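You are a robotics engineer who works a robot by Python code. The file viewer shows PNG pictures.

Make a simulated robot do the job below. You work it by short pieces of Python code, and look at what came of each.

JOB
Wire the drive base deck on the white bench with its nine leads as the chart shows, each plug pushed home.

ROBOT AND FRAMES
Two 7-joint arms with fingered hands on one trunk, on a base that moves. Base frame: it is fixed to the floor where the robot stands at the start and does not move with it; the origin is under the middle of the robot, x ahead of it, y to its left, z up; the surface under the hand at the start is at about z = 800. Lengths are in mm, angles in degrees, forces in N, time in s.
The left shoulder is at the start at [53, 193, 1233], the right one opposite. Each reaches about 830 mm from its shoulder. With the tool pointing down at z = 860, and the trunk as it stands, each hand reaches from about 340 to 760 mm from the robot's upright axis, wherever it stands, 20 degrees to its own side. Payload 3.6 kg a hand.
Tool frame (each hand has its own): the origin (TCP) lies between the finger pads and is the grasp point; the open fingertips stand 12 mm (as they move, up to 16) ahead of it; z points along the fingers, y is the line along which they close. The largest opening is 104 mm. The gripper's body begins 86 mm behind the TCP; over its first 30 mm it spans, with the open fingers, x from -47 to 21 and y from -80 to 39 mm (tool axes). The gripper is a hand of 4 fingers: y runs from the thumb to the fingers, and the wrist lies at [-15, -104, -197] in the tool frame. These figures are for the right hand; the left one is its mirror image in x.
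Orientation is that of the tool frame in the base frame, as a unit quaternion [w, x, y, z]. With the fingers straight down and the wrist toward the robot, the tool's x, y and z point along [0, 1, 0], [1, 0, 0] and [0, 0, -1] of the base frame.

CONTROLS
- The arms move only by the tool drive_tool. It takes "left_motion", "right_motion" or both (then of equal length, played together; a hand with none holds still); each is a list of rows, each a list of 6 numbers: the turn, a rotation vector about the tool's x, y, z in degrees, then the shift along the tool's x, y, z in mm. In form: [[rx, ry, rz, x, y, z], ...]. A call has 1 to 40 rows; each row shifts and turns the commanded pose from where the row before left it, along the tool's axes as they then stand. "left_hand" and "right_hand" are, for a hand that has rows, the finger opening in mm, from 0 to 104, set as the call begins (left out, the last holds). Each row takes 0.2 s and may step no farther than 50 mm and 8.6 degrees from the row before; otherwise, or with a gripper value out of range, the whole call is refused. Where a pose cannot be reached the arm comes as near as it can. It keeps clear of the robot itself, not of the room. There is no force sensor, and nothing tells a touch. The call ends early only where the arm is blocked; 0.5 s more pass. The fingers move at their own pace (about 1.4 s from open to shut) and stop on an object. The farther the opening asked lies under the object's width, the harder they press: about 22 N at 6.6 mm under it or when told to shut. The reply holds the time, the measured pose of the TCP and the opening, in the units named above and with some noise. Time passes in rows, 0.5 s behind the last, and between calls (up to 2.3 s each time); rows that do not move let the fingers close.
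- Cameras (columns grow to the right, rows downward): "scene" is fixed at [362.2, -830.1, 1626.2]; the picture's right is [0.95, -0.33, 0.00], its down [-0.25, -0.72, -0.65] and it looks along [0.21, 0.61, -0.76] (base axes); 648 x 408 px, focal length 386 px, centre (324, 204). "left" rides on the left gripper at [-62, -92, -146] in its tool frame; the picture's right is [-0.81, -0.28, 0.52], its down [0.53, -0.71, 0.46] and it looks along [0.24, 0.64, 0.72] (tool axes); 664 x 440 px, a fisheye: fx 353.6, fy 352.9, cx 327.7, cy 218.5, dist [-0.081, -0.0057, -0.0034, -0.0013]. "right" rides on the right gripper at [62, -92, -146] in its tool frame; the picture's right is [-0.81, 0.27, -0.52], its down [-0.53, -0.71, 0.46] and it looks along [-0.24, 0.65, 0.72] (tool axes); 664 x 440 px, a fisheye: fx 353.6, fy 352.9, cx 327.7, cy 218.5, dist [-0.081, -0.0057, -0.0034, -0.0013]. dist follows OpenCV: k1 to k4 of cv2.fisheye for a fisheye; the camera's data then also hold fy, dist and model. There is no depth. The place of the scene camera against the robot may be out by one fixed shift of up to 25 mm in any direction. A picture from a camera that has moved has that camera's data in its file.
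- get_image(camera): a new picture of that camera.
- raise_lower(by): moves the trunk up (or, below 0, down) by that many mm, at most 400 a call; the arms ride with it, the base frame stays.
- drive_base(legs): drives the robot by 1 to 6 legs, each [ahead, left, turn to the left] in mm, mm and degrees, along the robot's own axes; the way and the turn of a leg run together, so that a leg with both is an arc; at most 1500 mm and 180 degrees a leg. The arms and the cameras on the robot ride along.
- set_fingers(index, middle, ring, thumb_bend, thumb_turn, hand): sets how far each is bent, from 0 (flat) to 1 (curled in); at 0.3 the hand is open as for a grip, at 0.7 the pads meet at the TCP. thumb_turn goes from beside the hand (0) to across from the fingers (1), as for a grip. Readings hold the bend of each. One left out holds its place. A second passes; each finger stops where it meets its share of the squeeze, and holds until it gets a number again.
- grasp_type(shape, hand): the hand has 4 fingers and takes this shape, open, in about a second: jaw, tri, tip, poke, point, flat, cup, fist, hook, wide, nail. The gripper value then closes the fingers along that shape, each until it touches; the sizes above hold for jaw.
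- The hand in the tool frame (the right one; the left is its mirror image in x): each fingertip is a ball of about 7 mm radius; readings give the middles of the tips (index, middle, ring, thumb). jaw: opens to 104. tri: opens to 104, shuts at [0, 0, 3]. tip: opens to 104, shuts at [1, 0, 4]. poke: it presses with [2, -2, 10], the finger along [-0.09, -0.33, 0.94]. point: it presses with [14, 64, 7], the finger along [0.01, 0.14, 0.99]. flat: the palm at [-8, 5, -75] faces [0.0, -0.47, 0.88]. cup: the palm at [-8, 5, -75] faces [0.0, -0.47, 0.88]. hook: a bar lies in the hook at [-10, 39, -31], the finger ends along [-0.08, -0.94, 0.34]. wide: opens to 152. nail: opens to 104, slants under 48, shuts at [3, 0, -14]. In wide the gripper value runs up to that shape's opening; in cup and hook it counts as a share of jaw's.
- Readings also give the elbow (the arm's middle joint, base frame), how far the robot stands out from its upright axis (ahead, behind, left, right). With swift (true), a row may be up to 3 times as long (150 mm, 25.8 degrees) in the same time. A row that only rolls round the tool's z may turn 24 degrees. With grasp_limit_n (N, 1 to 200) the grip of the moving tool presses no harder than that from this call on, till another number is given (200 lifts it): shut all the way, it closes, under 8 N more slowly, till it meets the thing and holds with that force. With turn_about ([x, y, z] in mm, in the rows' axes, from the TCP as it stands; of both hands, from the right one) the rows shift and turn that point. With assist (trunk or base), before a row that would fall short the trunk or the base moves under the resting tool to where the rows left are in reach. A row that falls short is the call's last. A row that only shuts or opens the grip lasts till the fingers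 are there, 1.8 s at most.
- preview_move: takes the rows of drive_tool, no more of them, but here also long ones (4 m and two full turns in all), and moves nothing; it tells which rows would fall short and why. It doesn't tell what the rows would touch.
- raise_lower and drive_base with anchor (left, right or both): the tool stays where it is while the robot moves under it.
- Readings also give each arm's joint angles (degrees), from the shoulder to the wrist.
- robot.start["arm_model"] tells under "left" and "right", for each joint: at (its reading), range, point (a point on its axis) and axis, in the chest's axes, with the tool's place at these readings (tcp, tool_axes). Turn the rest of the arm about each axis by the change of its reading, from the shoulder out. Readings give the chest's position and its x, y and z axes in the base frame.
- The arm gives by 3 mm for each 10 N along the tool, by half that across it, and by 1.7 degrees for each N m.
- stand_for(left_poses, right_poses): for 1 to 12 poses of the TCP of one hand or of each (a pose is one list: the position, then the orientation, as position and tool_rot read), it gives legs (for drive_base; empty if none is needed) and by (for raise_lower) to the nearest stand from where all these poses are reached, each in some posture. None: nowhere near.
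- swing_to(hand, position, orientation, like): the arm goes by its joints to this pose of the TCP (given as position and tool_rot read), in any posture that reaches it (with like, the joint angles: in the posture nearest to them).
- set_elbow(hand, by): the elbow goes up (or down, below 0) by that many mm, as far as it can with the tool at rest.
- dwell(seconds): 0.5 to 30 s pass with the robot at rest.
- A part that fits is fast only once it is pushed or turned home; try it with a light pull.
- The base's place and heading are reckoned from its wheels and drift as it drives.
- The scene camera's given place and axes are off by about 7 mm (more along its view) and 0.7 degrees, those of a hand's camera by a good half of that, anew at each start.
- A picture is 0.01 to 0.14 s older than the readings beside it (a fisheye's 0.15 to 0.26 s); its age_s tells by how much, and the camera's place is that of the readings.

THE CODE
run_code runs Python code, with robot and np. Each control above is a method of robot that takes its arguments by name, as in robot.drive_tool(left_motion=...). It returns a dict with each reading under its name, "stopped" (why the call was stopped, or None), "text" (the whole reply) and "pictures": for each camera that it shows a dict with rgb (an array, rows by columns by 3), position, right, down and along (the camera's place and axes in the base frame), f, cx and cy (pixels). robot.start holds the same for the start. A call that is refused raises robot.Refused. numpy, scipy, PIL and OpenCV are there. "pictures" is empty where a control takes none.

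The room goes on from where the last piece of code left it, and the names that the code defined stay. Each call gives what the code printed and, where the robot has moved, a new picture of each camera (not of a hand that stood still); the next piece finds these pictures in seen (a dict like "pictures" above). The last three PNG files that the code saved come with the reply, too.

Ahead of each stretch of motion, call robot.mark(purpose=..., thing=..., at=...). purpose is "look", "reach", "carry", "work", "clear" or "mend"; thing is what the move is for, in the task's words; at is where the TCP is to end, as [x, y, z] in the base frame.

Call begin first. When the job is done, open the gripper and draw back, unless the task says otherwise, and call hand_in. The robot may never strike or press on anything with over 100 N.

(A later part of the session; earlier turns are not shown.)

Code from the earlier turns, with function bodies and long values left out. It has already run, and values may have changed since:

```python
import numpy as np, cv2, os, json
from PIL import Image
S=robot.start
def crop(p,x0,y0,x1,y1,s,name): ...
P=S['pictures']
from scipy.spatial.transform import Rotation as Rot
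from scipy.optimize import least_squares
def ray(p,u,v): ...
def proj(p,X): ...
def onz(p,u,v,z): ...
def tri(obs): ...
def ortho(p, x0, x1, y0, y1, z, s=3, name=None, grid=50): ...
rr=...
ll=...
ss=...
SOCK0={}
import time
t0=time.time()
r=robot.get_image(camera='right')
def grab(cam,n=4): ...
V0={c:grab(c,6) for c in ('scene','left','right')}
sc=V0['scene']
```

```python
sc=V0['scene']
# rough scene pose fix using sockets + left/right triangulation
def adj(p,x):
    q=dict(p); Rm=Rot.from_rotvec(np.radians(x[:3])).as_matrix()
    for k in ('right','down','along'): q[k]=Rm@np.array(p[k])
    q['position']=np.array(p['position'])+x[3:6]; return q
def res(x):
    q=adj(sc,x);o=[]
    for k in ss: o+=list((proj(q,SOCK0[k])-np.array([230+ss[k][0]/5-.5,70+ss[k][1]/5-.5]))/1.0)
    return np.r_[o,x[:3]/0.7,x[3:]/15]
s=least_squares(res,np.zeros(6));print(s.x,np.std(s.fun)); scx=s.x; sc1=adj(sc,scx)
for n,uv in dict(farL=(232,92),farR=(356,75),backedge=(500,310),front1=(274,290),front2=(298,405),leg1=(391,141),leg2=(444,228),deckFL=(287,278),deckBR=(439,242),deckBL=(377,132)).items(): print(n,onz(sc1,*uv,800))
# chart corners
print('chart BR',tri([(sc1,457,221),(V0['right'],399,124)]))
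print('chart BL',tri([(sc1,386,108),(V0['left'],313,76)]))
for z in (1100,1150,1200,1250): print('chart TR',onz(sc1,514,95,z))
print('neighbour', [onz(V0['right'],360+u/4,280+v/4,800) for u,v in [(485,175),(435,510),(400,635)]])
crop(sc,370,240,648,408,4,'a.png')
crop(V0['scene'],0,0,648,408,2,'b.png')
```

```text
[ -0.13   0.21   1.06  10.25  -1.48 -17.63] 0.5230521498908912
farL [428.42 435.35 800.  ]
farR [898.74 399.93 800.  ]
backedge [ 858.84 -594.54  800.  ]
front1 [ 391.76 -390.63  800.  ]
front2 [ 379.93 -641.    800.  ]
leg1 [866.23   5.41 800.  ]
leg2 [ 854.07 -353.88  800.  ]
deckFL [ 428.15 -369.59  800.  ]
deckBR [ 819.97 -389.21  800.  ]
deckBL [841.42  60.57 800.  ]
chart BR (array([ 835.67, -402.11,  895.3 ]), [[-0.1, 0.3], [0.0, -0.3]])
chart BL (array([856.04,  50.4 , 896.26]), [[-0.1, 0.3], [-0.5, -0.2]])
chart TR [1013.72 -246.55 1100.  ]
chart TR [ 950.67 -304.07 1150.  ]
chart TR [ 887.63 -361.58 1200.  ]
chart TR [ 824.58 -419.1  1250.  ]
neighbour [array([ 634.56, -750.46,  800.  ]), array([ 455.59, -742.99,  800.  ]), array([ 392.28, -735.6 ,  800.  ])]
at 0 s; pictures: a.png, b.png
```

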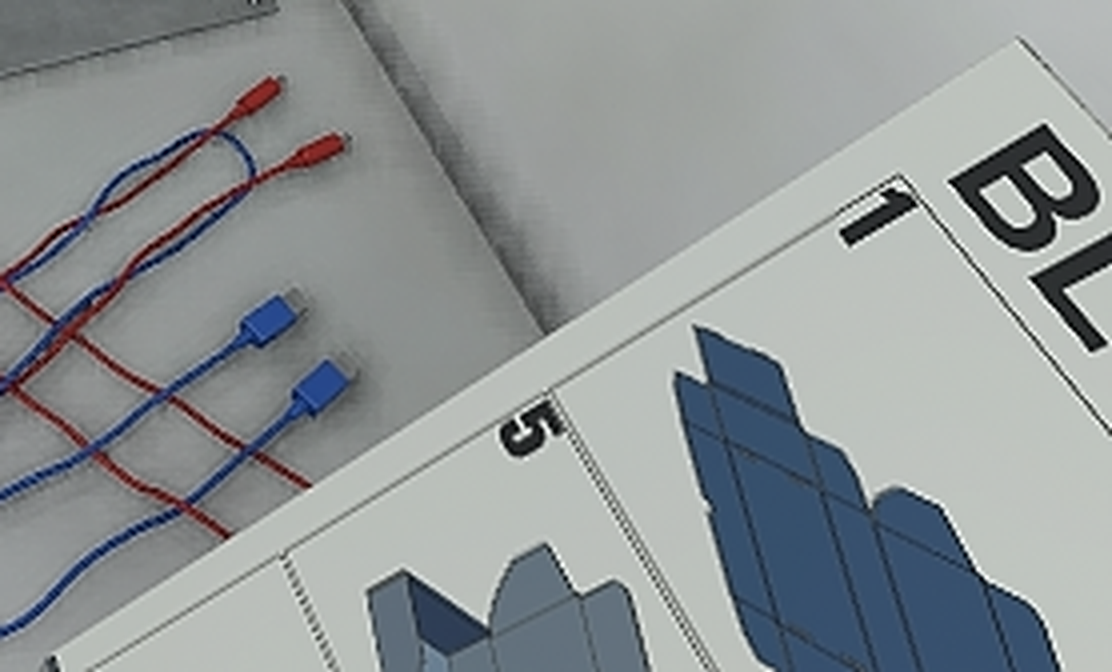

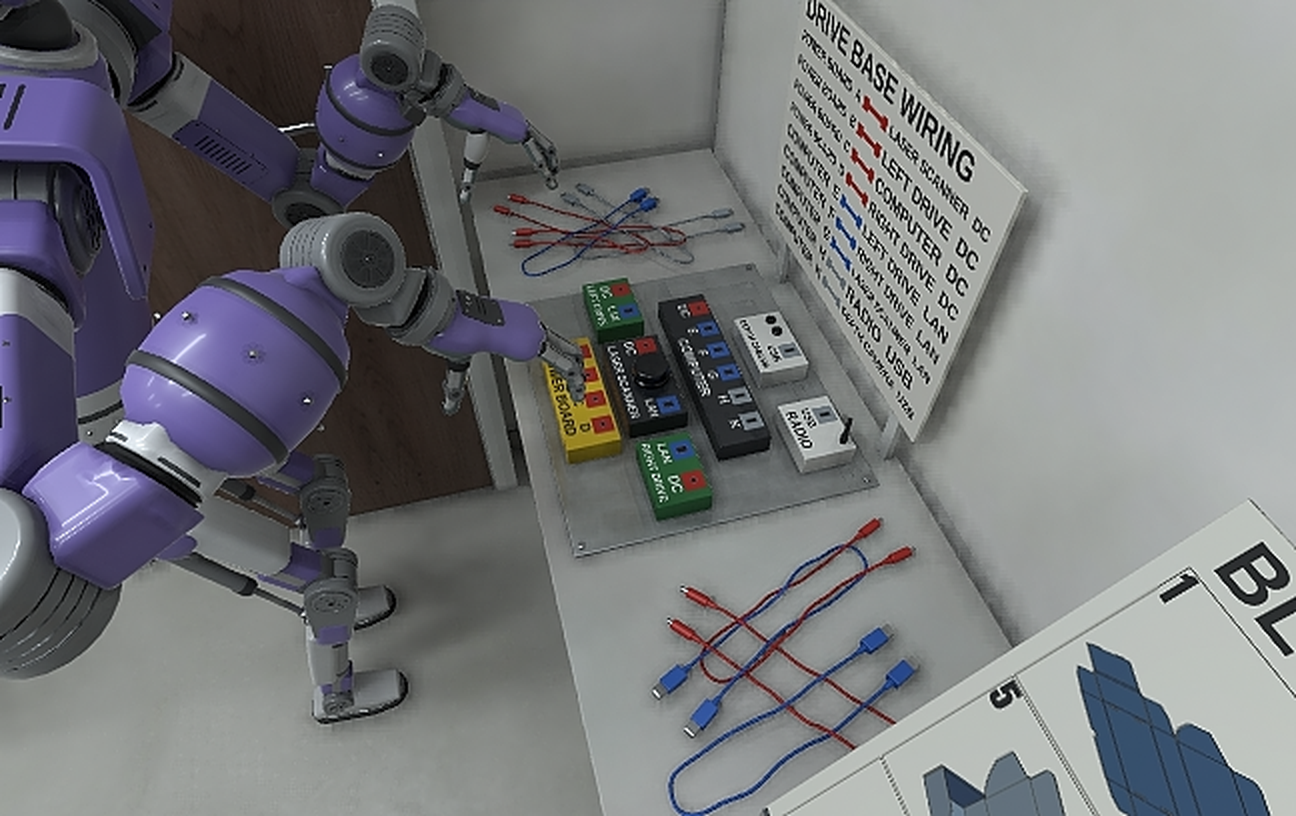

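```python
def cr(u,v): return (370+u/4-.5,240+v/4-.5)
def ln(a,b): n=np.cross(ray(sc1,*cr(*a)),ray(sc1,*cr(*b))); return n/np.linalg.norm(n)
ns=[ln((900,175),(1112,435)),ln((550,390),(715,672)),ln((283,553),(338,672))]
for n in ns: d=np.cross(n,[0,0,1]);print(d/np.linalg.norm(d))
ne=ln((1020,38),(50,657))
hd=np.array([-0.04,-1,0]);hd/=np.linalg.norm(hd)
e=np.cross(ne,hd);print('edge dir',e/np.linalg.norm(e))
for y in (-730,-750,-770):
    for uv in [(1020,38),(50,657)]:
        d=ray(sc1,*cr(*uv));o=sc1['position'];print(y,o+d*(y-o[1])/d[1])
AM=S['arm_model']
def fk(h,q,full=False):
    m=AM[h];Rm=np.eye(3);t=np.zeros(3);pts=[]
    for i in range(7):
        p=np.array(m['point'][i]);a=np.array(m['axis'][i]);a=a/np.linalg.norm(a)
        pts.append(Rm@p+t)
        Ri=Rot.from_rotvec(a*np.radians(q[i]-m['at'][i])).as_matrix()
        t=t+Rm@(p-Ri@p);Rm=Rm@Ri
    T=Rm@np.array(m['tcp'])+t;Rt=Rm@np.array(m['tool_axes']).T
    return (T,Rt,pts) if full else (T,Rt)
for h in AM:
    T,Rt,pts=fk(h,AM[h]['at'],True);C=np.array(S['chest axes']).T
    print(h,C@T+S['chest position'],[np.round(C@p+S['chest position']) for p in pts])
print(robot.stand_for(right_poses=[[500,-560,810,0,.707,.707,0]]))
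print(robot.preview_move(right_motion=[[0,0,0,-250,100,220]])['text'])
```

```text
[ 0.04  1.   -0.  ]
[ 0.05  1.   -0.  ]
[ 0.03  1.   -0.  ]
edge dir [ 0.51 -0.02  0.86]
-730 [ 690.31 -730.   1315.33]
-730 [ 486.41 -730.   1034.59]
-750 [ 627.73 -750.   1373.06]
-750 [ 463.97 -750.   1147.6 ]
-770 [ 565.15 -770.   1430.8 ]
-770 [ 441.54 -770.   1260.61]
left [477.38  87.9  994.45] [array([  54.,  124., 1232.]), array([  54.,  192., 1232.]), array([  96.,  198., 1149.]), array([221., 202., 967.]), array([ 286.,  168., 1029.]), array([ 373.,  103., 1192.]), array([ 406.,  103., 1148.])]
right [ 399.3  -308.5  1033.21] [array([  54., -125., 1232.]), array([  54., -193., 1232.]), array([  51., -285., 1217.]), array([  72., -502., 1183.]), array([ 157., -459., 1197.]), array([ 295., -323., 1230.]), array([ 328., -323., 1187.])]
{'stopped': None, 'text': 'legs: [[75.0, -75.0, 0.0]]\nby: 0.0', 'legs': [[75.0, -75.0, 0.0]], 'by': 0.0, 'pictures': {}}
every row is in reach
right fingertips at the last pose, as now bent (base frame): [[557.0, -552.0, 811.0], [558.0, -569.0, 811.0], [558.0, -586.0, 815.0], [440.0, -558.0, 812.0]]
at 0 s; pictures: scene
```

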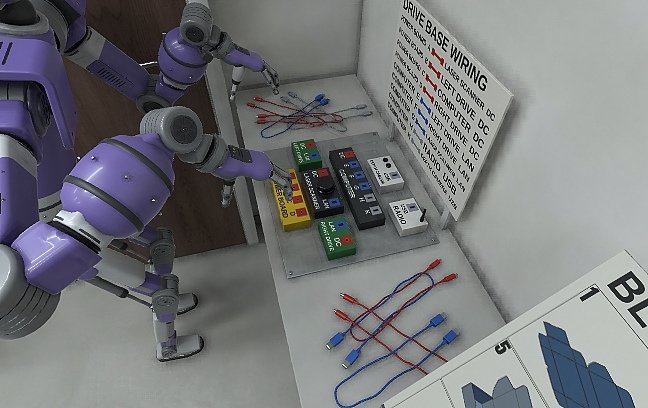

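```python
def unit(v): v=np.asarray(v,float); return v/np.linalg.norm(v)
def rod(a,t):
    c,s=np.cos(t),np.sin(t);K=np.array([[0,-a[2],a[1]],[a[2],0,-a[0]],[-a[1],a[0],0]]);return np.eye(3)+s*K+(1-c)*K@K
AMn={h:dict(p=np.array(m['point']),a=np.array([unit(a) for a in m['axis']]),at=np.array(m['at']),tcp=np.array(m['tcp']),R=Rot.from_matrix(np.array(m['tool_axes']).T).as_matrix(),rng=np.array(m['range'])) for h,m in AM.items()}
def fkj(h,q):
    m=AMn[h];Rm=np.eye(3);t=np.zeros(3);pts=np.zeros((7,3));ax=np.zeros((7,3))
    for i in range(7):
        p=m['p'][i];pts[i]=Rm@p+t;ax[i]=Rm@m['a'][i]
        Ri=rod(m['a'][i],np.radians(q[i]-m['at'][i]));t=t+Rm@(p-Ri@p);Rm=Rm@Ri
    return Rm@m['tcp']+t,Rm@m['R'],pts,ax
def ik(h,T,Rt,q0,chest,it=60):
    cp,C=chest;T=C.T@(np.asarray(T)-cp);Rt=C.T@Rt;q=np.array(q0,float);rng=AMn[h]['rng']
    for i in range(it):
        t,r,pts,ax=fkj(h,q)
        e=np.r_[T-t,200*Rot.from_matrix(Rt@r.T).as_rotvec()]
        if np.linalg.norm(e)<0.3: break
        J=np.vstack([np.cross(ax,t-pts).T,200*ax.T])
        for k in range(3):
            dq=np.degrees(J.T@np.linalg.solve(J@J.T+100*np.eye(6),e))
            bad=((q<=rng[:,0]+2.01)&(dq<0))|((q>=rng[:,1]-2.01)&(dq>0))
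            if not bad.any():break
            J[:,bad]=0
        dq*=min(1,20/np.abs(dq).max()) if np.abs(dq).max()>0 else 1
        q=np.clip(q+dq,rng[:,0]+2,rng[:,1]-2)
    return q,np.linalg.norm(e),pts@C.T+cp
C0=np.array(S['chest axes']).T;cp0=np.array(S['chest position'])
def chest_at(bx,by,yaw=0,dz=0):
    Z=rod([0,0,1],np.radians(yaw));return (Z@cp0+[bx,by,dz],Z@C0)
def Rpick(psi,th,s):
    a=np.array([np.cos(np.radians(psi)),np.sin(np.radians(psi)),0]);t=np.radians(th)
    z=np.cos(t)*np.array([0,0,-1.])+np.sin(t)*a;y=s*np.cross([0,0,1],a);return np.c_[np.cross(y,z),y,z]
def Rins(yaw,th,s):
    # y_tool points along yaw; plug axis (as picked with th,s) points down
    y=np.array([np.cos(np.radians(yaw)),np.sin(np.radians(yaw)),0]);b=-s*np.cross(y,[0,0,1]);t=np.radians(th)
    z=np.sin(t)*np.array([0,0,-1.])+np.cos(t)*b;return np.c_[np.cross(y,z),y,z]
for s in (1,-1):
    Rp=Rpick(20,50,s);at=Rp.T@[np.cos(np.radians(20)),np.sin(np.radians(20)),0];print(at,Rins(0,50,s)@at,Rins(0,50,s)[:,2])
rs=np.random.RandomState(0)
def iks(h,T,Rt,chest,n=10):
    out=[];rng=AMn[h]['rng']
    for i in range(n):
        q0=np.array([rs.uniform(-10,90),rs.uniform(0,100),rs.uniform(-70,70),rs.uniform(50,120),rs.uniform(-120,120),rs.choice([-1,1])*rs.uniform(30,100),rs.uniform(-120,120)])
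        q,e,pts=ik(h,T,Rt,q0,chest,40)
        if e<1 and pts[3,2]>900 and pts[3,1]<370 and pts[5,1]<390 and (pts[5,1]>-690) : out.append((np.min(np.minimum(q-rng[:,0],rng[:,1]-q)),q,pts))
    out.sort(key=lambda o:-o[0]);return out
PL0=dict(R1a=(795,-450,14),R1b=(808,-500,3),B1a=(495,-552,197),B1b=(512,-598,208),R2a=(553,-470,130),R2b=(522,-500,120),B2a=(728,-580,10),B2b=(735,-623,12),
 R3a=(525,338,135),R3b=(492,312,135),R4a=(515,245,175),R4b=(505,213,175),B3a=(735,297,30),B3b=(740,262,28),G1a=(645,335,115),G1b=(612,315,115),G2a=(850,185,0),G2b=(850,140,0))
ch=chest_at(150,-150)
t0=time.time()
for k,(x,y,psi) in PL0.items():
    line=k
    for h in ('right','left'):
        for opt in (1,2):
            s=(1 if h=='right' else -1)*(1 if opt==1 else -1);th=52 if opt==1 else 35
            o=iks(h,[x,y,808],Rpick(psi,th,s),ch,8)
            line+=f' | {h[0]}{opt}: '+(f'{o[0][0]:.0f} q6={o[0][1][5]:.0f} ez={o[0][2][3,2]:.0f}' if o else '-')
    print(line)
print(time.time()-t0)
```

```text
[-0.64 -0.    0.77] [-0.  0. -1.] [ 0.    0.64 -0.77]
[0.64 0.   0.77] [ 0. -0. -1.] [ 0.   -0.64 -0.77]
R1a | r1: - | r2: 48 q6=-65 ez=996 | l1: - | l2: -
R1b | r1: - | r2: 29 q6=-59 ez=982 | l1: - | l2: -
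B1a | r1: 8 q6=-90 ez=961 | r2: 12 q6=103 ez=1119 | l1: - | l2: -
B1b | r1: 18 q6=-88 ez=943 | r2: - | l1: - | l2: -
R2a | r1: - | r2: 53 q6=55 ez=1142 | l1: - | l2: -
R2b | r1: - | r2: 56 q6=48 ez=1152 | l1: - | l2: -
B2a | r1: - | r2: 40 q6=-60 ez=1047 | l1: - | l2: -
B2b | r1: - | r2: 58 q6=-52 ez=991 | l1: - | l2: -
R3a | r1: - | r2: - | l1: 23 q6=-76 ez=930 | l2: -
R3b | r1: - | r2: - | l1: 19 q6=-77 ez=923 | l2: 16 q6=99 ez=1098
R4a | r1: - | r2: - | l1: 12 q6=-99 ez=986 | l2: 10 q6=105 ez=1100
R4b | r1: - | r2: - | l1: 10 q6=-104 ez=975 | l2: 7 q6=108 ez=1109
B3a | r1: - | r2: - | l1: 65 q6=12 ez=1070 | l2: 26 q6=-73 ez=989
B3b | r1: - | r2: - | l1: 69 q6=21 ez=1028 | l2: 29 q6=-79 ez=983
G1a | r1: - | r2: - | l1: 30 q6=-64 ez=949 | l2: -
G1b | r1: - | r2: - | l1: 31 q6=-70 ez=936 | l2: -
G2a | r1: - | r2: - | l1: - | l2: 35 q6=-60 ez=1043
G2b | r1: - | r2: - | l1: - | l2: 17 q6=-53 ez=1032
9.220118284225464
at 0 s; pictures: none, as the robot has not moved
```

```python
LOG=[]
def keep(r):
    global ST
    if 'left_position' in r: ST={k:v for k,v in r.items() if k!='pictures'}; LOG.append(ST)
    if r.get('stopped'): print('STOPPED',r['stopped'])
    return r
robot.mark(purpose='reach',thing='plugs of the leads',at=[398,-308,1034])
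r=keep(robot.grasp_type(shape='tip',hand='right'))
r=keep(robot.grasp_type(shape='tip',hand='left'))
print(r['text'])
```

```text
t: 1.8
left_position: [477.3, 88.2, 996.7]
left_tool_rot: [0.0, 0.706, 0.708, 0.001]
left_gripper_width: 103.0
left_shape: tip
left_bend: [0.31, 0.9, 0.92, 0.3, 0.97]
left_fingertips: [[-0.3, 57.4, 3.1], [9.0, -3.4, -42.2], [26.2, -6.5, -50.4], [0.1, -59.3, 1.9]]
left_joint angles: [49.0, 3.8, -20.9, 124.0, 0.0, -113.5, 21.2]
left_elbow: [221.5, 201.3, 966.4]
right_position: [398.5, -308.5, 1034.5]
right_tool_rot: [0.0, 0.708, 0.707, 0.0]
right_gripper_width: 103.8
right_shape: tip
right_bend: [0.3, 0.93, 0.95, 0.3, 0.97]
right_fingertips: [[0.2, 58.3, 1.8], [-9.6, -3.9, -46.4], [-24.7, -6.3, -54.6], [-0.4, -59.8, 2.6]]
right_joint angles: [9.5, 80.4, 16.7, 137.2, 60.5, -73.3, 46.2]
right_elbow: [71.1, -499.2, 1185.9]
trunk travel left (down, up): [-461.0, 75.0]
robot x, y, heading: [0.3, -2.1, 0.1]
stands out: [544.0, 260.0, 266.0, 574.0]
chest position: [35.3, -0.4, 1239.3]
chest axes: [[0.9285, 0.0, -0.3712], [0.0, 1.0, 0.0], [0.3712, 0.0, 0.9285]]
at 2 s; pictures: scene
```

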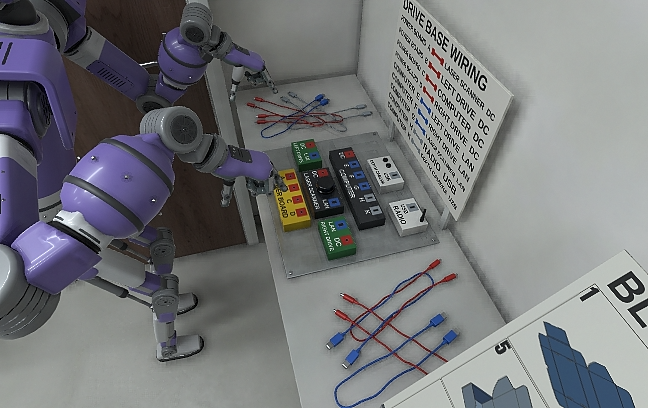

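```python
V1={c:grab(c,3) for c in ('scene','left','right')}
crop(V1['scene'],190,40,310,220,6,'a.png')
crop(V1['right'],0,0,664,440,2,'b.png')
crop(V1['left'],0,0,664,440,2,'c.png')
```

```text
at 2 s; pictures: a.png, b.png, c.png
```

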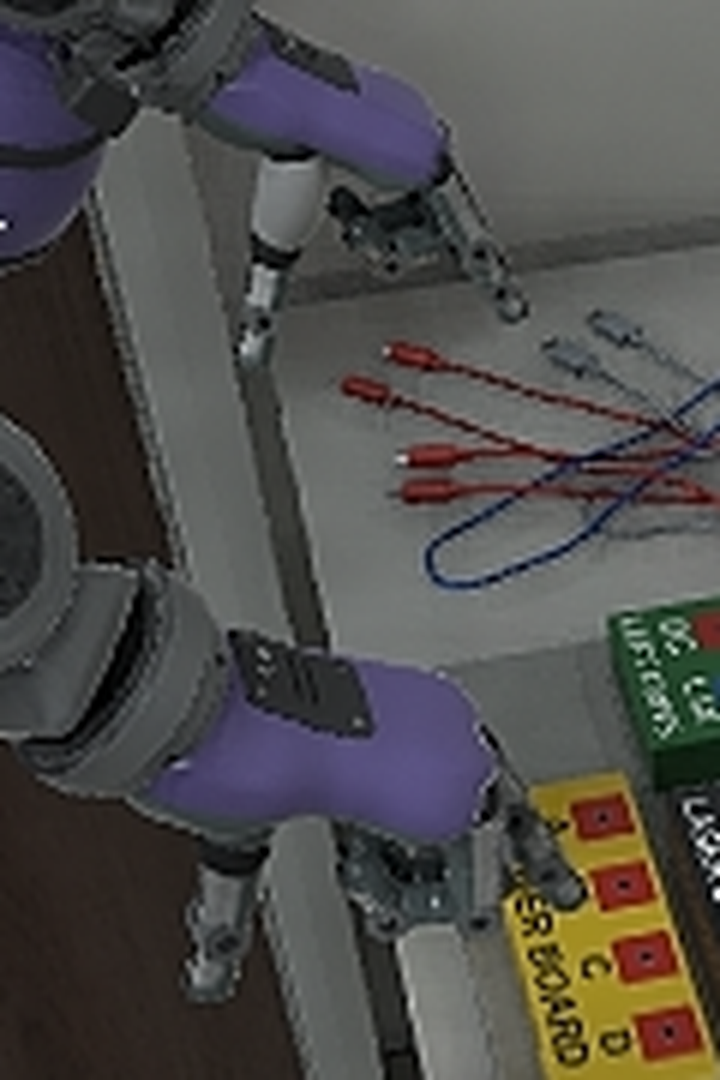

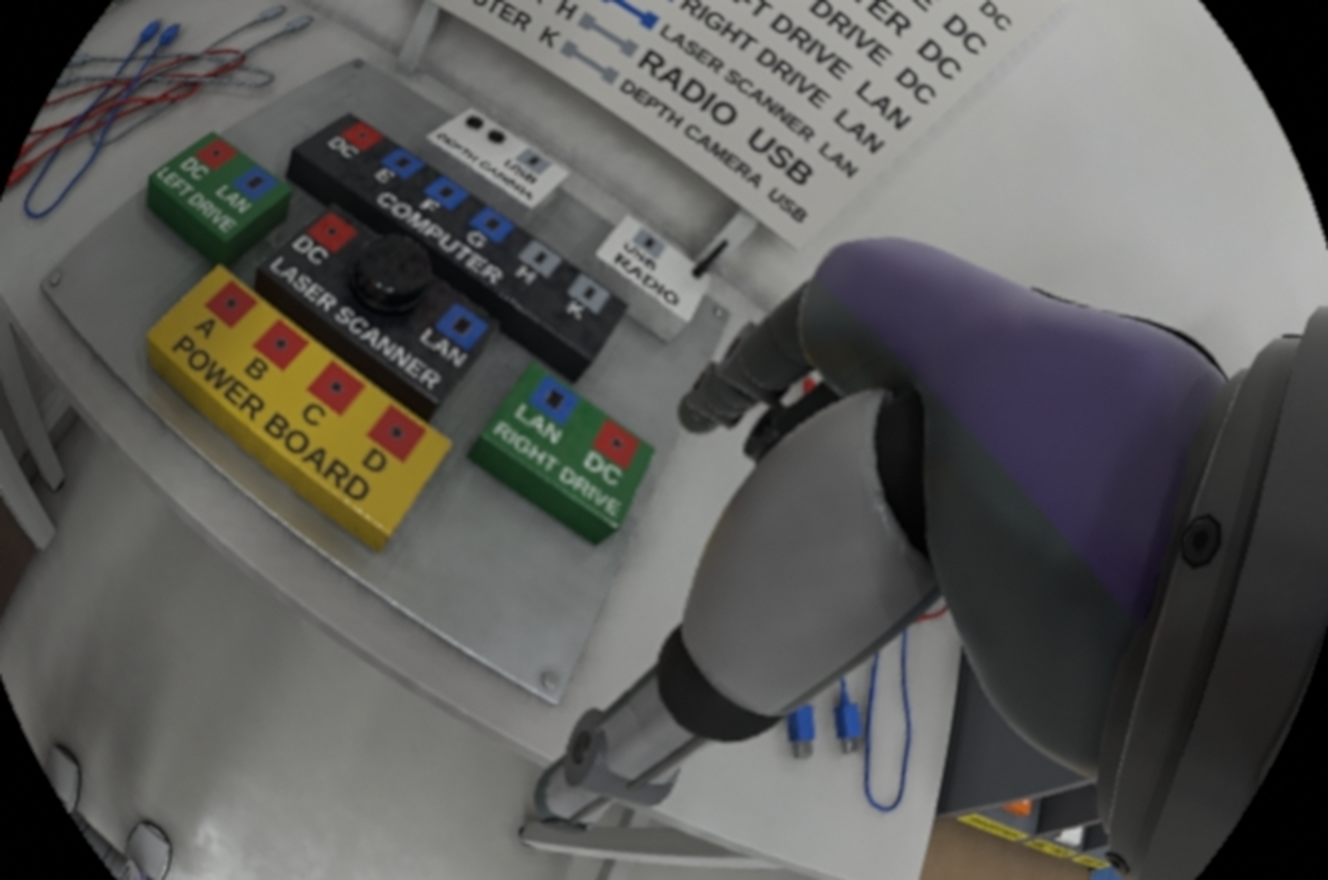

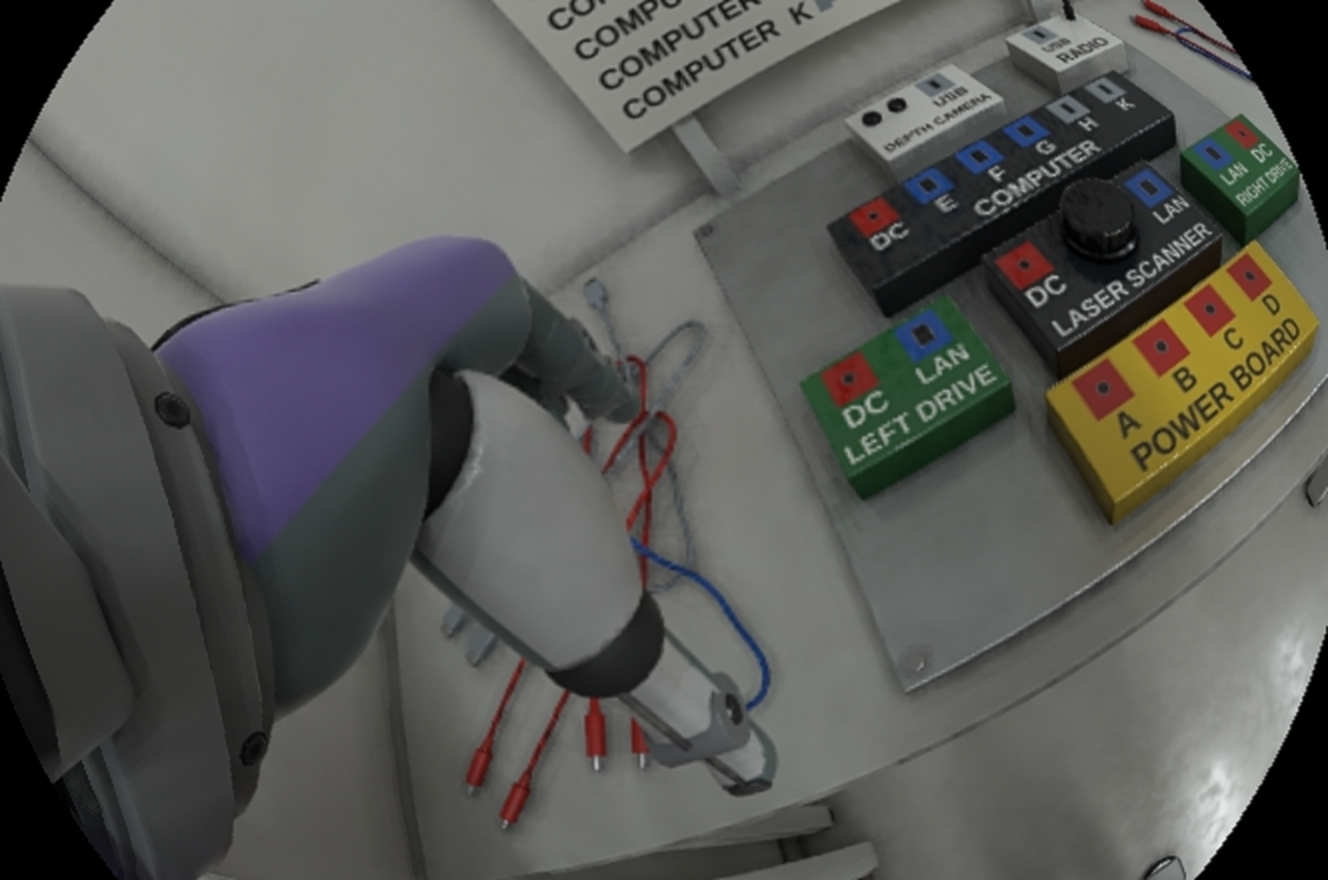

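```python
from scipy.spatial.transform import Slerp
from scipy.ndimage import gaussian_filter1d
def q2R(q): return Rot.from_quat([q[1],q[2],q[3],q[0]]).as_matrix()
def R2q(R): q=Rot.from_matrix(R).as_quat(); return [q[3],q[0],q[1],q[2]]
def pose(h,st=None):
    st=st or ST; return np.array(st[h+'_position'],float),q2R(st[h+'_tool_rot'])
def ang(A,B): return np.degrees(Rot.from_matrix(A.T@B).magnitude())
def dense(wps,v,w,blend):
    Ps=[wps[0][0]];Qs=[Rot.from_matrix(wps[0][1]).as_quat()];K=20
    for i,((p0,R0),(p1,R1)) in enumerate(zip(wps[:-1],wps[1:])):
        vi=v[i] if np.ndim(v) else v
        n=max(2,int(np.ceil(K*max(np.linalg.norm(np.asarray(p1)-p0)/vi,ang(R0,R1)/w))))
        sl=Slerp([0,1],Rot.from_matrix([R0,R1]))
        for t in np.linspace(0,1,n+1)[1:]:
            Ps.append(np.asarray(p0)*(1-t)+np.asarray(p1)*t);q=sl(t).as_quat();Qs.append(q if q@Qs[-1]>0 else -q)
    pad=int(1.5*blend*K)
    Ps=np.array([Ps[0]]*pad+Ps+[Ps[-1]]*pad);Qs=np.array([Qs[0]]*pad+Qs+[Qs[-1]]*pad)
    if blend>0:
        ker=np.hanning(2*pad+1);ker/=ker.sum()
        f=lambda A:np.stack([np.convolve(np.r_[[A[0,j]]*pad,A[:,j],[A[-1,j]]*pad],ker,'valid') for j in range(A.shape[1])],1)
        Ps=f(Ps);Qs=f(Qs)
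    return Ps,Qs,K
def sample(D,n):
    Ps,Qs,K=D;idx=np.linspace(0,len(Ps)-1,n+1);g=np.arange(len(Ps))
    return [(np.array([np.interp(i,g,Ps[:,j]) for j in range(3)]),Rot.from_quat([np.interp(i,g,Qs[:,j]) for j in range(4)]).as_matrix()) for i in idx]
def torows(ps):
    return [np.r_[np.degrees(Rot.from_matrix(R0.T@R1).as_rotvec()),R0.T@(p1-p0)].round(3).tolist() for (p0,R0),(p1,R1) in zip(ps[:-1],ps[1:])]
def plan(paths,v=35,w=7.5,blend=0.7):
    D={h:dense([pose(h)]+[(np.asarray(p,float),R) for p,R in wp],(v[h] if isinstance(v,dict) else v),w,blend) for h,wp in paths.items()}
    n=max(int(np.ceil((len(d[0])-1)/d[2])) for d in D.values())
    ps={h:sample(d,n) for h,d in D.items()}
    return {h+'_motion':torows(p) for h,p in ps.items()},ps
def chest(): return np.array(ST['chest position']),np.array(ST['chest axes']).T
def simik(h,ps,verbose=True):
    q=np.array(ST[h+'_joint angles']);ch=chest();out=[]
    for p,R in ps:
        q,e,pts=ik(h,p,R,q,ch,30);out.append((q,e,pts))
    if verbose: print(h,'max err %.1f'%max(o[1] for o in out),'q end',out[-1][0].round(),'elbow',out[-1][2][3].round(),'wrist',out[-1][2][5].round())
    return out
def pv(paths,**kw):
    m,ps=plan(paths,**kw);print('rows',len(list(m.values())[0]))
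    for h in ps: simik(h,ps[h])
    print(robot.preview_move(**{k:x[:40] for k,x in m.items()})['text'])
def go(paths,v=35,w=7.5,blend=0.7,hold=0,**kw):
    m,ps=plan(paths,v,w,blend)
    for k in m: m[k]=m[k]+[[0]*6]*hold
    n=len(list(m.values())[0])
    for i in range(0,n,40):
        r=keep(robot.drive_tool(**{k:x[i:i+40] for k,x in m.items()},**kw))
        if r.get('stopped'): break
    for h in ps:
        p,R=pose(h);print(h,'at',p,'err',p-ps[h][-1][0],'%.2f deg'%ang(R,ps[h][-1][1]),'w',ST[h+'_gripper_width'],'q',np.round(ST[h+'_joint angles']),'elbow',ST[h+'_elbow'])
    return r
Rt=Rpick(100,50,-1);pt=np.array([520,200,960.])
pv({'left':[(pt,Rt)]})
print([ (pt+Rt@np.array(f)).round(1) for f in ST['left_fingertips']])
# torso outline
for uv in [(76,140),(72,110),(56,45),(60,165),(112,215),(202,300),(203,343)]:
    d=ray(sc1,*uv);o=sc1['position'];print(uv,o+d*(-90-o[1])/d[1])
d=ray(sc1,269.2,192.8);o=sc1['position'];p,R=pose('right');ol=R.T@(o-p);dl=R.T@d;print('ring PIP',ol+dl*(-30-ol[0])/dl[0])
for f in ST['right_fingertips']: print((proj(sc1,p+R@np.array(f))-[190,40]+.5)*6)
```

```text
rows 9
left max err 0.1 q end [  53.    6.  -35.   98.  -40. -110.    3.] elbow [236. 207. 978.] wrist [ 442.   43. 1098.]
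every row is in reach
left fingertips at the last pose, as now bent (base frame): [[576.0, 212.0, 956.0], [520.0, 173.0, 992.0], [516.0, 176.0, 1011.0], [461.0, 191.0, 957.0]]
[array([576.1, 212.1, 957.8]), array([521.3, 173.3, 994. ]), array([ 517.4,  177.4, 1012.5]), array([461.3, 191.2, 958.9])]
(76, 140) [  75.47  -90.   1089.82]
(72, 110) [  99.65  -90.   1158.44]
(56, 45) [ 132.57  -90.   1283.87]
(60, 165) [  19.06  -90.   1035.71]
(112, 215) [ 50.94 -90.   852.59]
(202, 300) [147.18 -90.   325.07]
(203, 343) [ 67.15 -90.   -25.16]
ring PIP [-30.    24.35 -35.57]
[569.85 907.39]
[371.49 871.26]
[369.26 888.98]
[218.6  993.35]
at 2 s; pictures: scene
```

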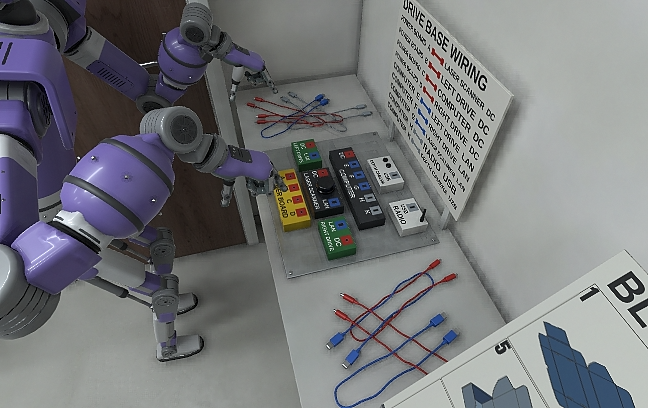

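```python
def table(ch):
    for k,(x,y,psi) in PL0.items():
        line=k
        for h in ('right','left'):
            for opt in (1,2):
                s=(1 if h=='right' else -1)*(1 if opt==1 else -1);th=48 if opt==1 else 45
                o=iks(h,[x,y,810],Rpick(psi,th,s),ch,8)
                line+=f' | {h[0]}{opt}: '+(f'{o[0][0]:.0f} q6={o[0][1][5]:.0f}' if o else '-')
        print(line)
    for k,X in SOCK0.items():
        line=k
        for h in ('right','left'):
            for opt in (1,2):
                s=(1 if h=='right' else -1)*(1 if opt==1 else -1);th=48 if opt==1 else 45
                o=iks(h,X+[0,0,20],Rins(-2.5,th,s),ch,8)
                line+=f' | {h[0]}{opt}: '+(f'{o[0][0]:.0f} q6={o[0][1][5]:.0f} q4={o[0][1][3]:.0f}' if o else '-')
        print(line)
table(chest_at(200,-130))
```

```text
R1a | r1: 42 q6=55 | r2: 33 q6=-62 | l1: - | l2: -
R1b | r1: 39 q6=64 | r2: 37 q6=-64 | l1: - | l2: -
B1a | r1: 14 q6=100 | r2: 7 q6=108 | l1: - | l2: -
B1b | r1: 16 q6=-99 | r2: - | l1: - | l2: -
R2a | r1: 11 q6=-104 | r2: 42 q6=73 | l1: - | l2: -
R2b | r1: 14 q6=-101 | r2: 51 q6=64 | l1: - | l2: -
B2a | r1: - | r2: 53 q6=-48 | l1: - | l2: -
B2b | r1: - | r2: 57 q6=-41 | l1: - | l2: -
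R3a | r1: - | r2: - | l1: 25 q6=-82 | l2: 12 q6=96
R3b | r1: - | r2: - | l1: 13 q6=102 | l2: 6 q6=-109
R4a | r1: - | r2: - | l1: 12 q6=-103 | l2: 14 q6=101
R4b | r1: - | r2: - | l1: 11 q6=104 | l2: 12 q6=103
B3a | r1: - | r2: - | l1: 62 q6=7 | l2: 24 q6=-89
B3b | r1: - | r2: - | l1: 58 q6=15 | l2: 19 q6=72
G1a | r1: - | r2: - | l1: 38 q6=-75 | l2: -
G1b | r1: - | r2: - | l1: 34 q6=-81 | l2: -
G2a | r1: - | r2: - | l1: 38 q6=40 | l2: 21 q6=-52
G2b | r1: - | r2: - | l1: 49 q6=36 | l2: 16 q6=-54
A | r1: 10 q6=-56 q4=134 | r2: 3 q6=-110 q4=93 | l1: 8 q6=-40 q4=136 | l2: 11 q6=-95 q4=113
B | r1: 7 q6=-59 q4=137 | r2: 4 q6=111 q4=103 | l1: 9 q6=-46 q4=135 | l2: 4 q6=99 q4=105
C | r1: 7 q6=-51 q4=137 | r2: 5 q6=-91 q4=111 | l1: 11 q6=-56 q4=133 | l2: 3 q6=-112 q4=96
D | r1: 7 q6=-50 q4=137 | r2: 14 q6=-95 q4=118 | l1: 15 q6=-56 q4=129 | l2: -
LSDC | r1: 21 q6=-59 q4=123 | r2: 3 q6=-112 q4=85 | l1: 21 q6=-39 q4=123 | l2: 11 q6=-101 q4=100
LSLAN | r1: 19 q6=-33 q4=125 | r2: 13 q6=-102 q4=106 | l1: 26 q6=-52 q4=118 | l2: 2 q6=113 q4=75
LDDC | r1: 31 q6=-60 q4=113 | r2: - | l1: 24 q6=-31 q4=120 | l2: 13 q6=-83 q4=118
LDLAN | r1: 26 q6=-57 q4=118 | r2: - | l1: 22 q6=-23 q4=122 | l2: 7 q6=-83 q4=112
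CDC | r1: 42 q6=-44 q4=102 | r2: 2 q6=106 q4=50 | l1: 39 q6=-18 q4=105 | l2: 11 q6=-90 q4=91
E | r1: 39 q6=-37 q4=105 | r2: 10 q6=105 q4=64 | l1: 39 q6=-47 q4=105 | l2: 16 q6=-99 q4=83
F | r1: 37 q6=-55 q4=107 | r2: 10 q6=105 q4=75 | l1: 28 q6=-63 q4=104 | l2: 10 q6=-105 q4=75
G | r1: 36 q6=-30 q4=108 | r2: 11 q6=-98 q4=84 | l1: 42 q6=-45 q4=102 | l2: 2 q6=-101 q4=63
H | r1: 36 q6=-20 q4=108 | r2: 14 q6=-94 q4=91 | l1: 28 q6=-56 q4=99 | l2: -
K | r1: 39 q6=-38 q4=105 | r2: 9 q6=-106 q4=97 | l1: 2 q6=-60 q4=94 | l2: -
RDLAN | r1: 22 q6=-17 q4=122 | r2: 5 q6=-110 q4=117 | l1: 28 q6=-57 q4=110 | l2: -
RDDC | r1: 26 q6=-7 q4=118 | r2: 22 q6=-90 q4=122 | l1: 31 q6=-57 q4=103 | l2: -
DEP | r1: 56 q6=-19 q4=85 | r2: 16 q6=-96 q4=54 | l1: 48 q6=-18 q4=79 | l2: -
RAD | r1: 61 q6=-31 q4=83 | r2: 24 q6=-91 q4=77 | l1: 31 q6=-34 q4=69 | l2: -
at 2 s; pictures: none, as the robot has not moved
```

```python
ST0=dict(ST)
for c in V1: V1[c]['st']=ST0; V0[c]['st']=ST0
robot.mark(purpose='reach',thing='leads beside the deck',at=[657,-42,997])
r=keep(robot.drive_base(legs=[[180,-128,0]]))
print(r['text'])
def snap(cams=('scene','left','right'),n=3):
    V={c:grab(c,n) for c in cams}
    for c in V: V[c]['st']=dict(ST)
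    return V
V2=snap()
```

```text
t: 3.9
left_position: [655.8, -35.7, 997.4]
left_tool_rot: [0.0, 0.707, 0.707, 0.001]
left_gripper_width: 104.0
left_shape: tip
left_bend: [0.3, 0.93, 0.95, 0.3, 0.97]
left_fingertips: [[-0.8, 58.5, 1.5], [9.0, -4.0, -46.9], [25.3, -7.5, -55.9], [-0.3, -59.9, 1.6]]
left_joint angles: [49.0, 3.8, -20.8, 124.0, 0.0, -113.5, 21.2]
left_elbow: [397.6, 80.5, 967.2]
right_position: [576.9, -432.9, 1034.5]
right_tool_rot: [0.0, 0.708, 0.706, 0.0]
right_gripper_width: 104.1
right_shape: tip
right_bend: [0.3, 0.93, 0.95, 0.3, 0.97]
right_fingertips: [[0.2, 58.3, 1.8], [-9.6, -3.9, -46.4], [-24.7, -6.3, -54.6], [-0.4, -59.8, 2.6]]
right_joint angles: [9.5, 80.4, 16.7, 137.3, 60.5, -73.3, 46.2]
right_elbow: [250.0, -624.9, 1181.3]
trunk travel left (down, up): [-461.0, 75.0]
robot x, y, heading: [176.3, -121.5, 0.1]
stands out: [545.0, 260.0, 265.0, 574.0]
chest position: [214.1, -122.3, 1240.9]
chest axes: [[0.9283, -0.0015, -0.3718], [0.0018, 1.0, 0.0004], [0.3718, -0.0011, 0.9283]]
at 4 s; pictures: scene, right, left
```

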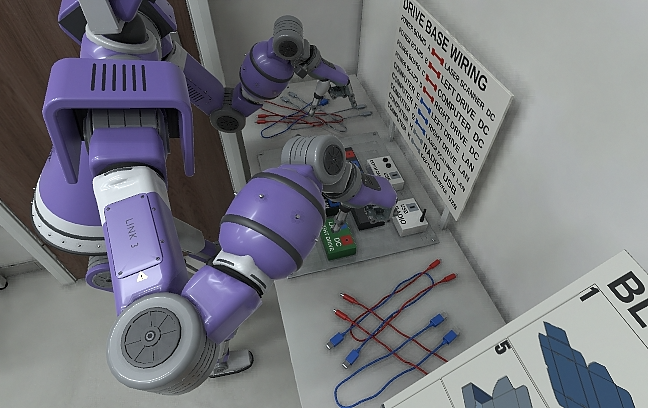

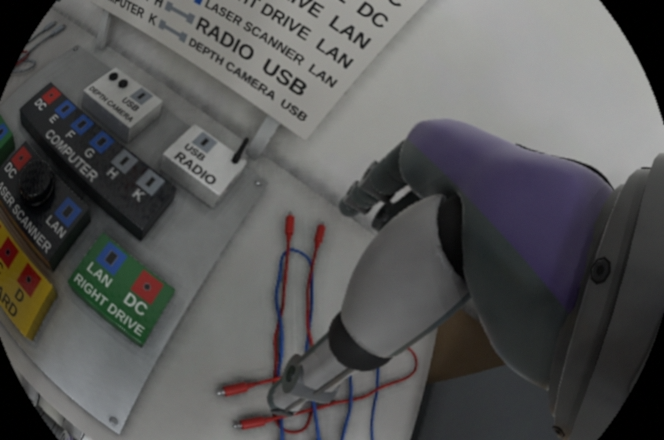

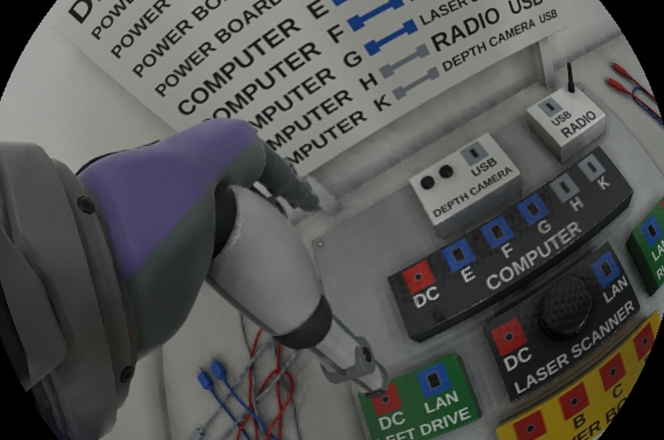

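```python
YAW=-2.3
def patch(p,X,half=22,s=6,yaw=None):
    yaw=YAW if yaw is None else yaw
    g=(np.arange(int(2*half*s))+.5)/s-half
    ex=np.array([np.cos(np.radians(yaw)),np.sin(np.radians(yaw)),0]);ey=np.cross([0,0,1],ex)
    W=np.asarray(X)-g[:,None,None]*ex-g[None,:,None]*ey
    uv=proj(p,W).astype(np.float32)
    return cv2.remap(np.ascontiguousarray(p['rgb']),uv[...,0],uv[...,1],cv2.INTER_CUBIC),W
def sheet(p,SK,name,s=5):
    ims=[patch(p,X,22,s)[0] for k,X in SK.items()]
    Image.fromarray(np.vstack([np.hstack(ims[i:i+6]) for i in (0,6,12)])).save(name)
sheet(V2['left'],SOCK0,'a.png');sheet(V0['left'],SOCK0,'b.png')
crop(V2['left'],170,300,330,440,7,'c.png')
```

```text
at 4 s; pictures: a.png, b.png, c.png
```

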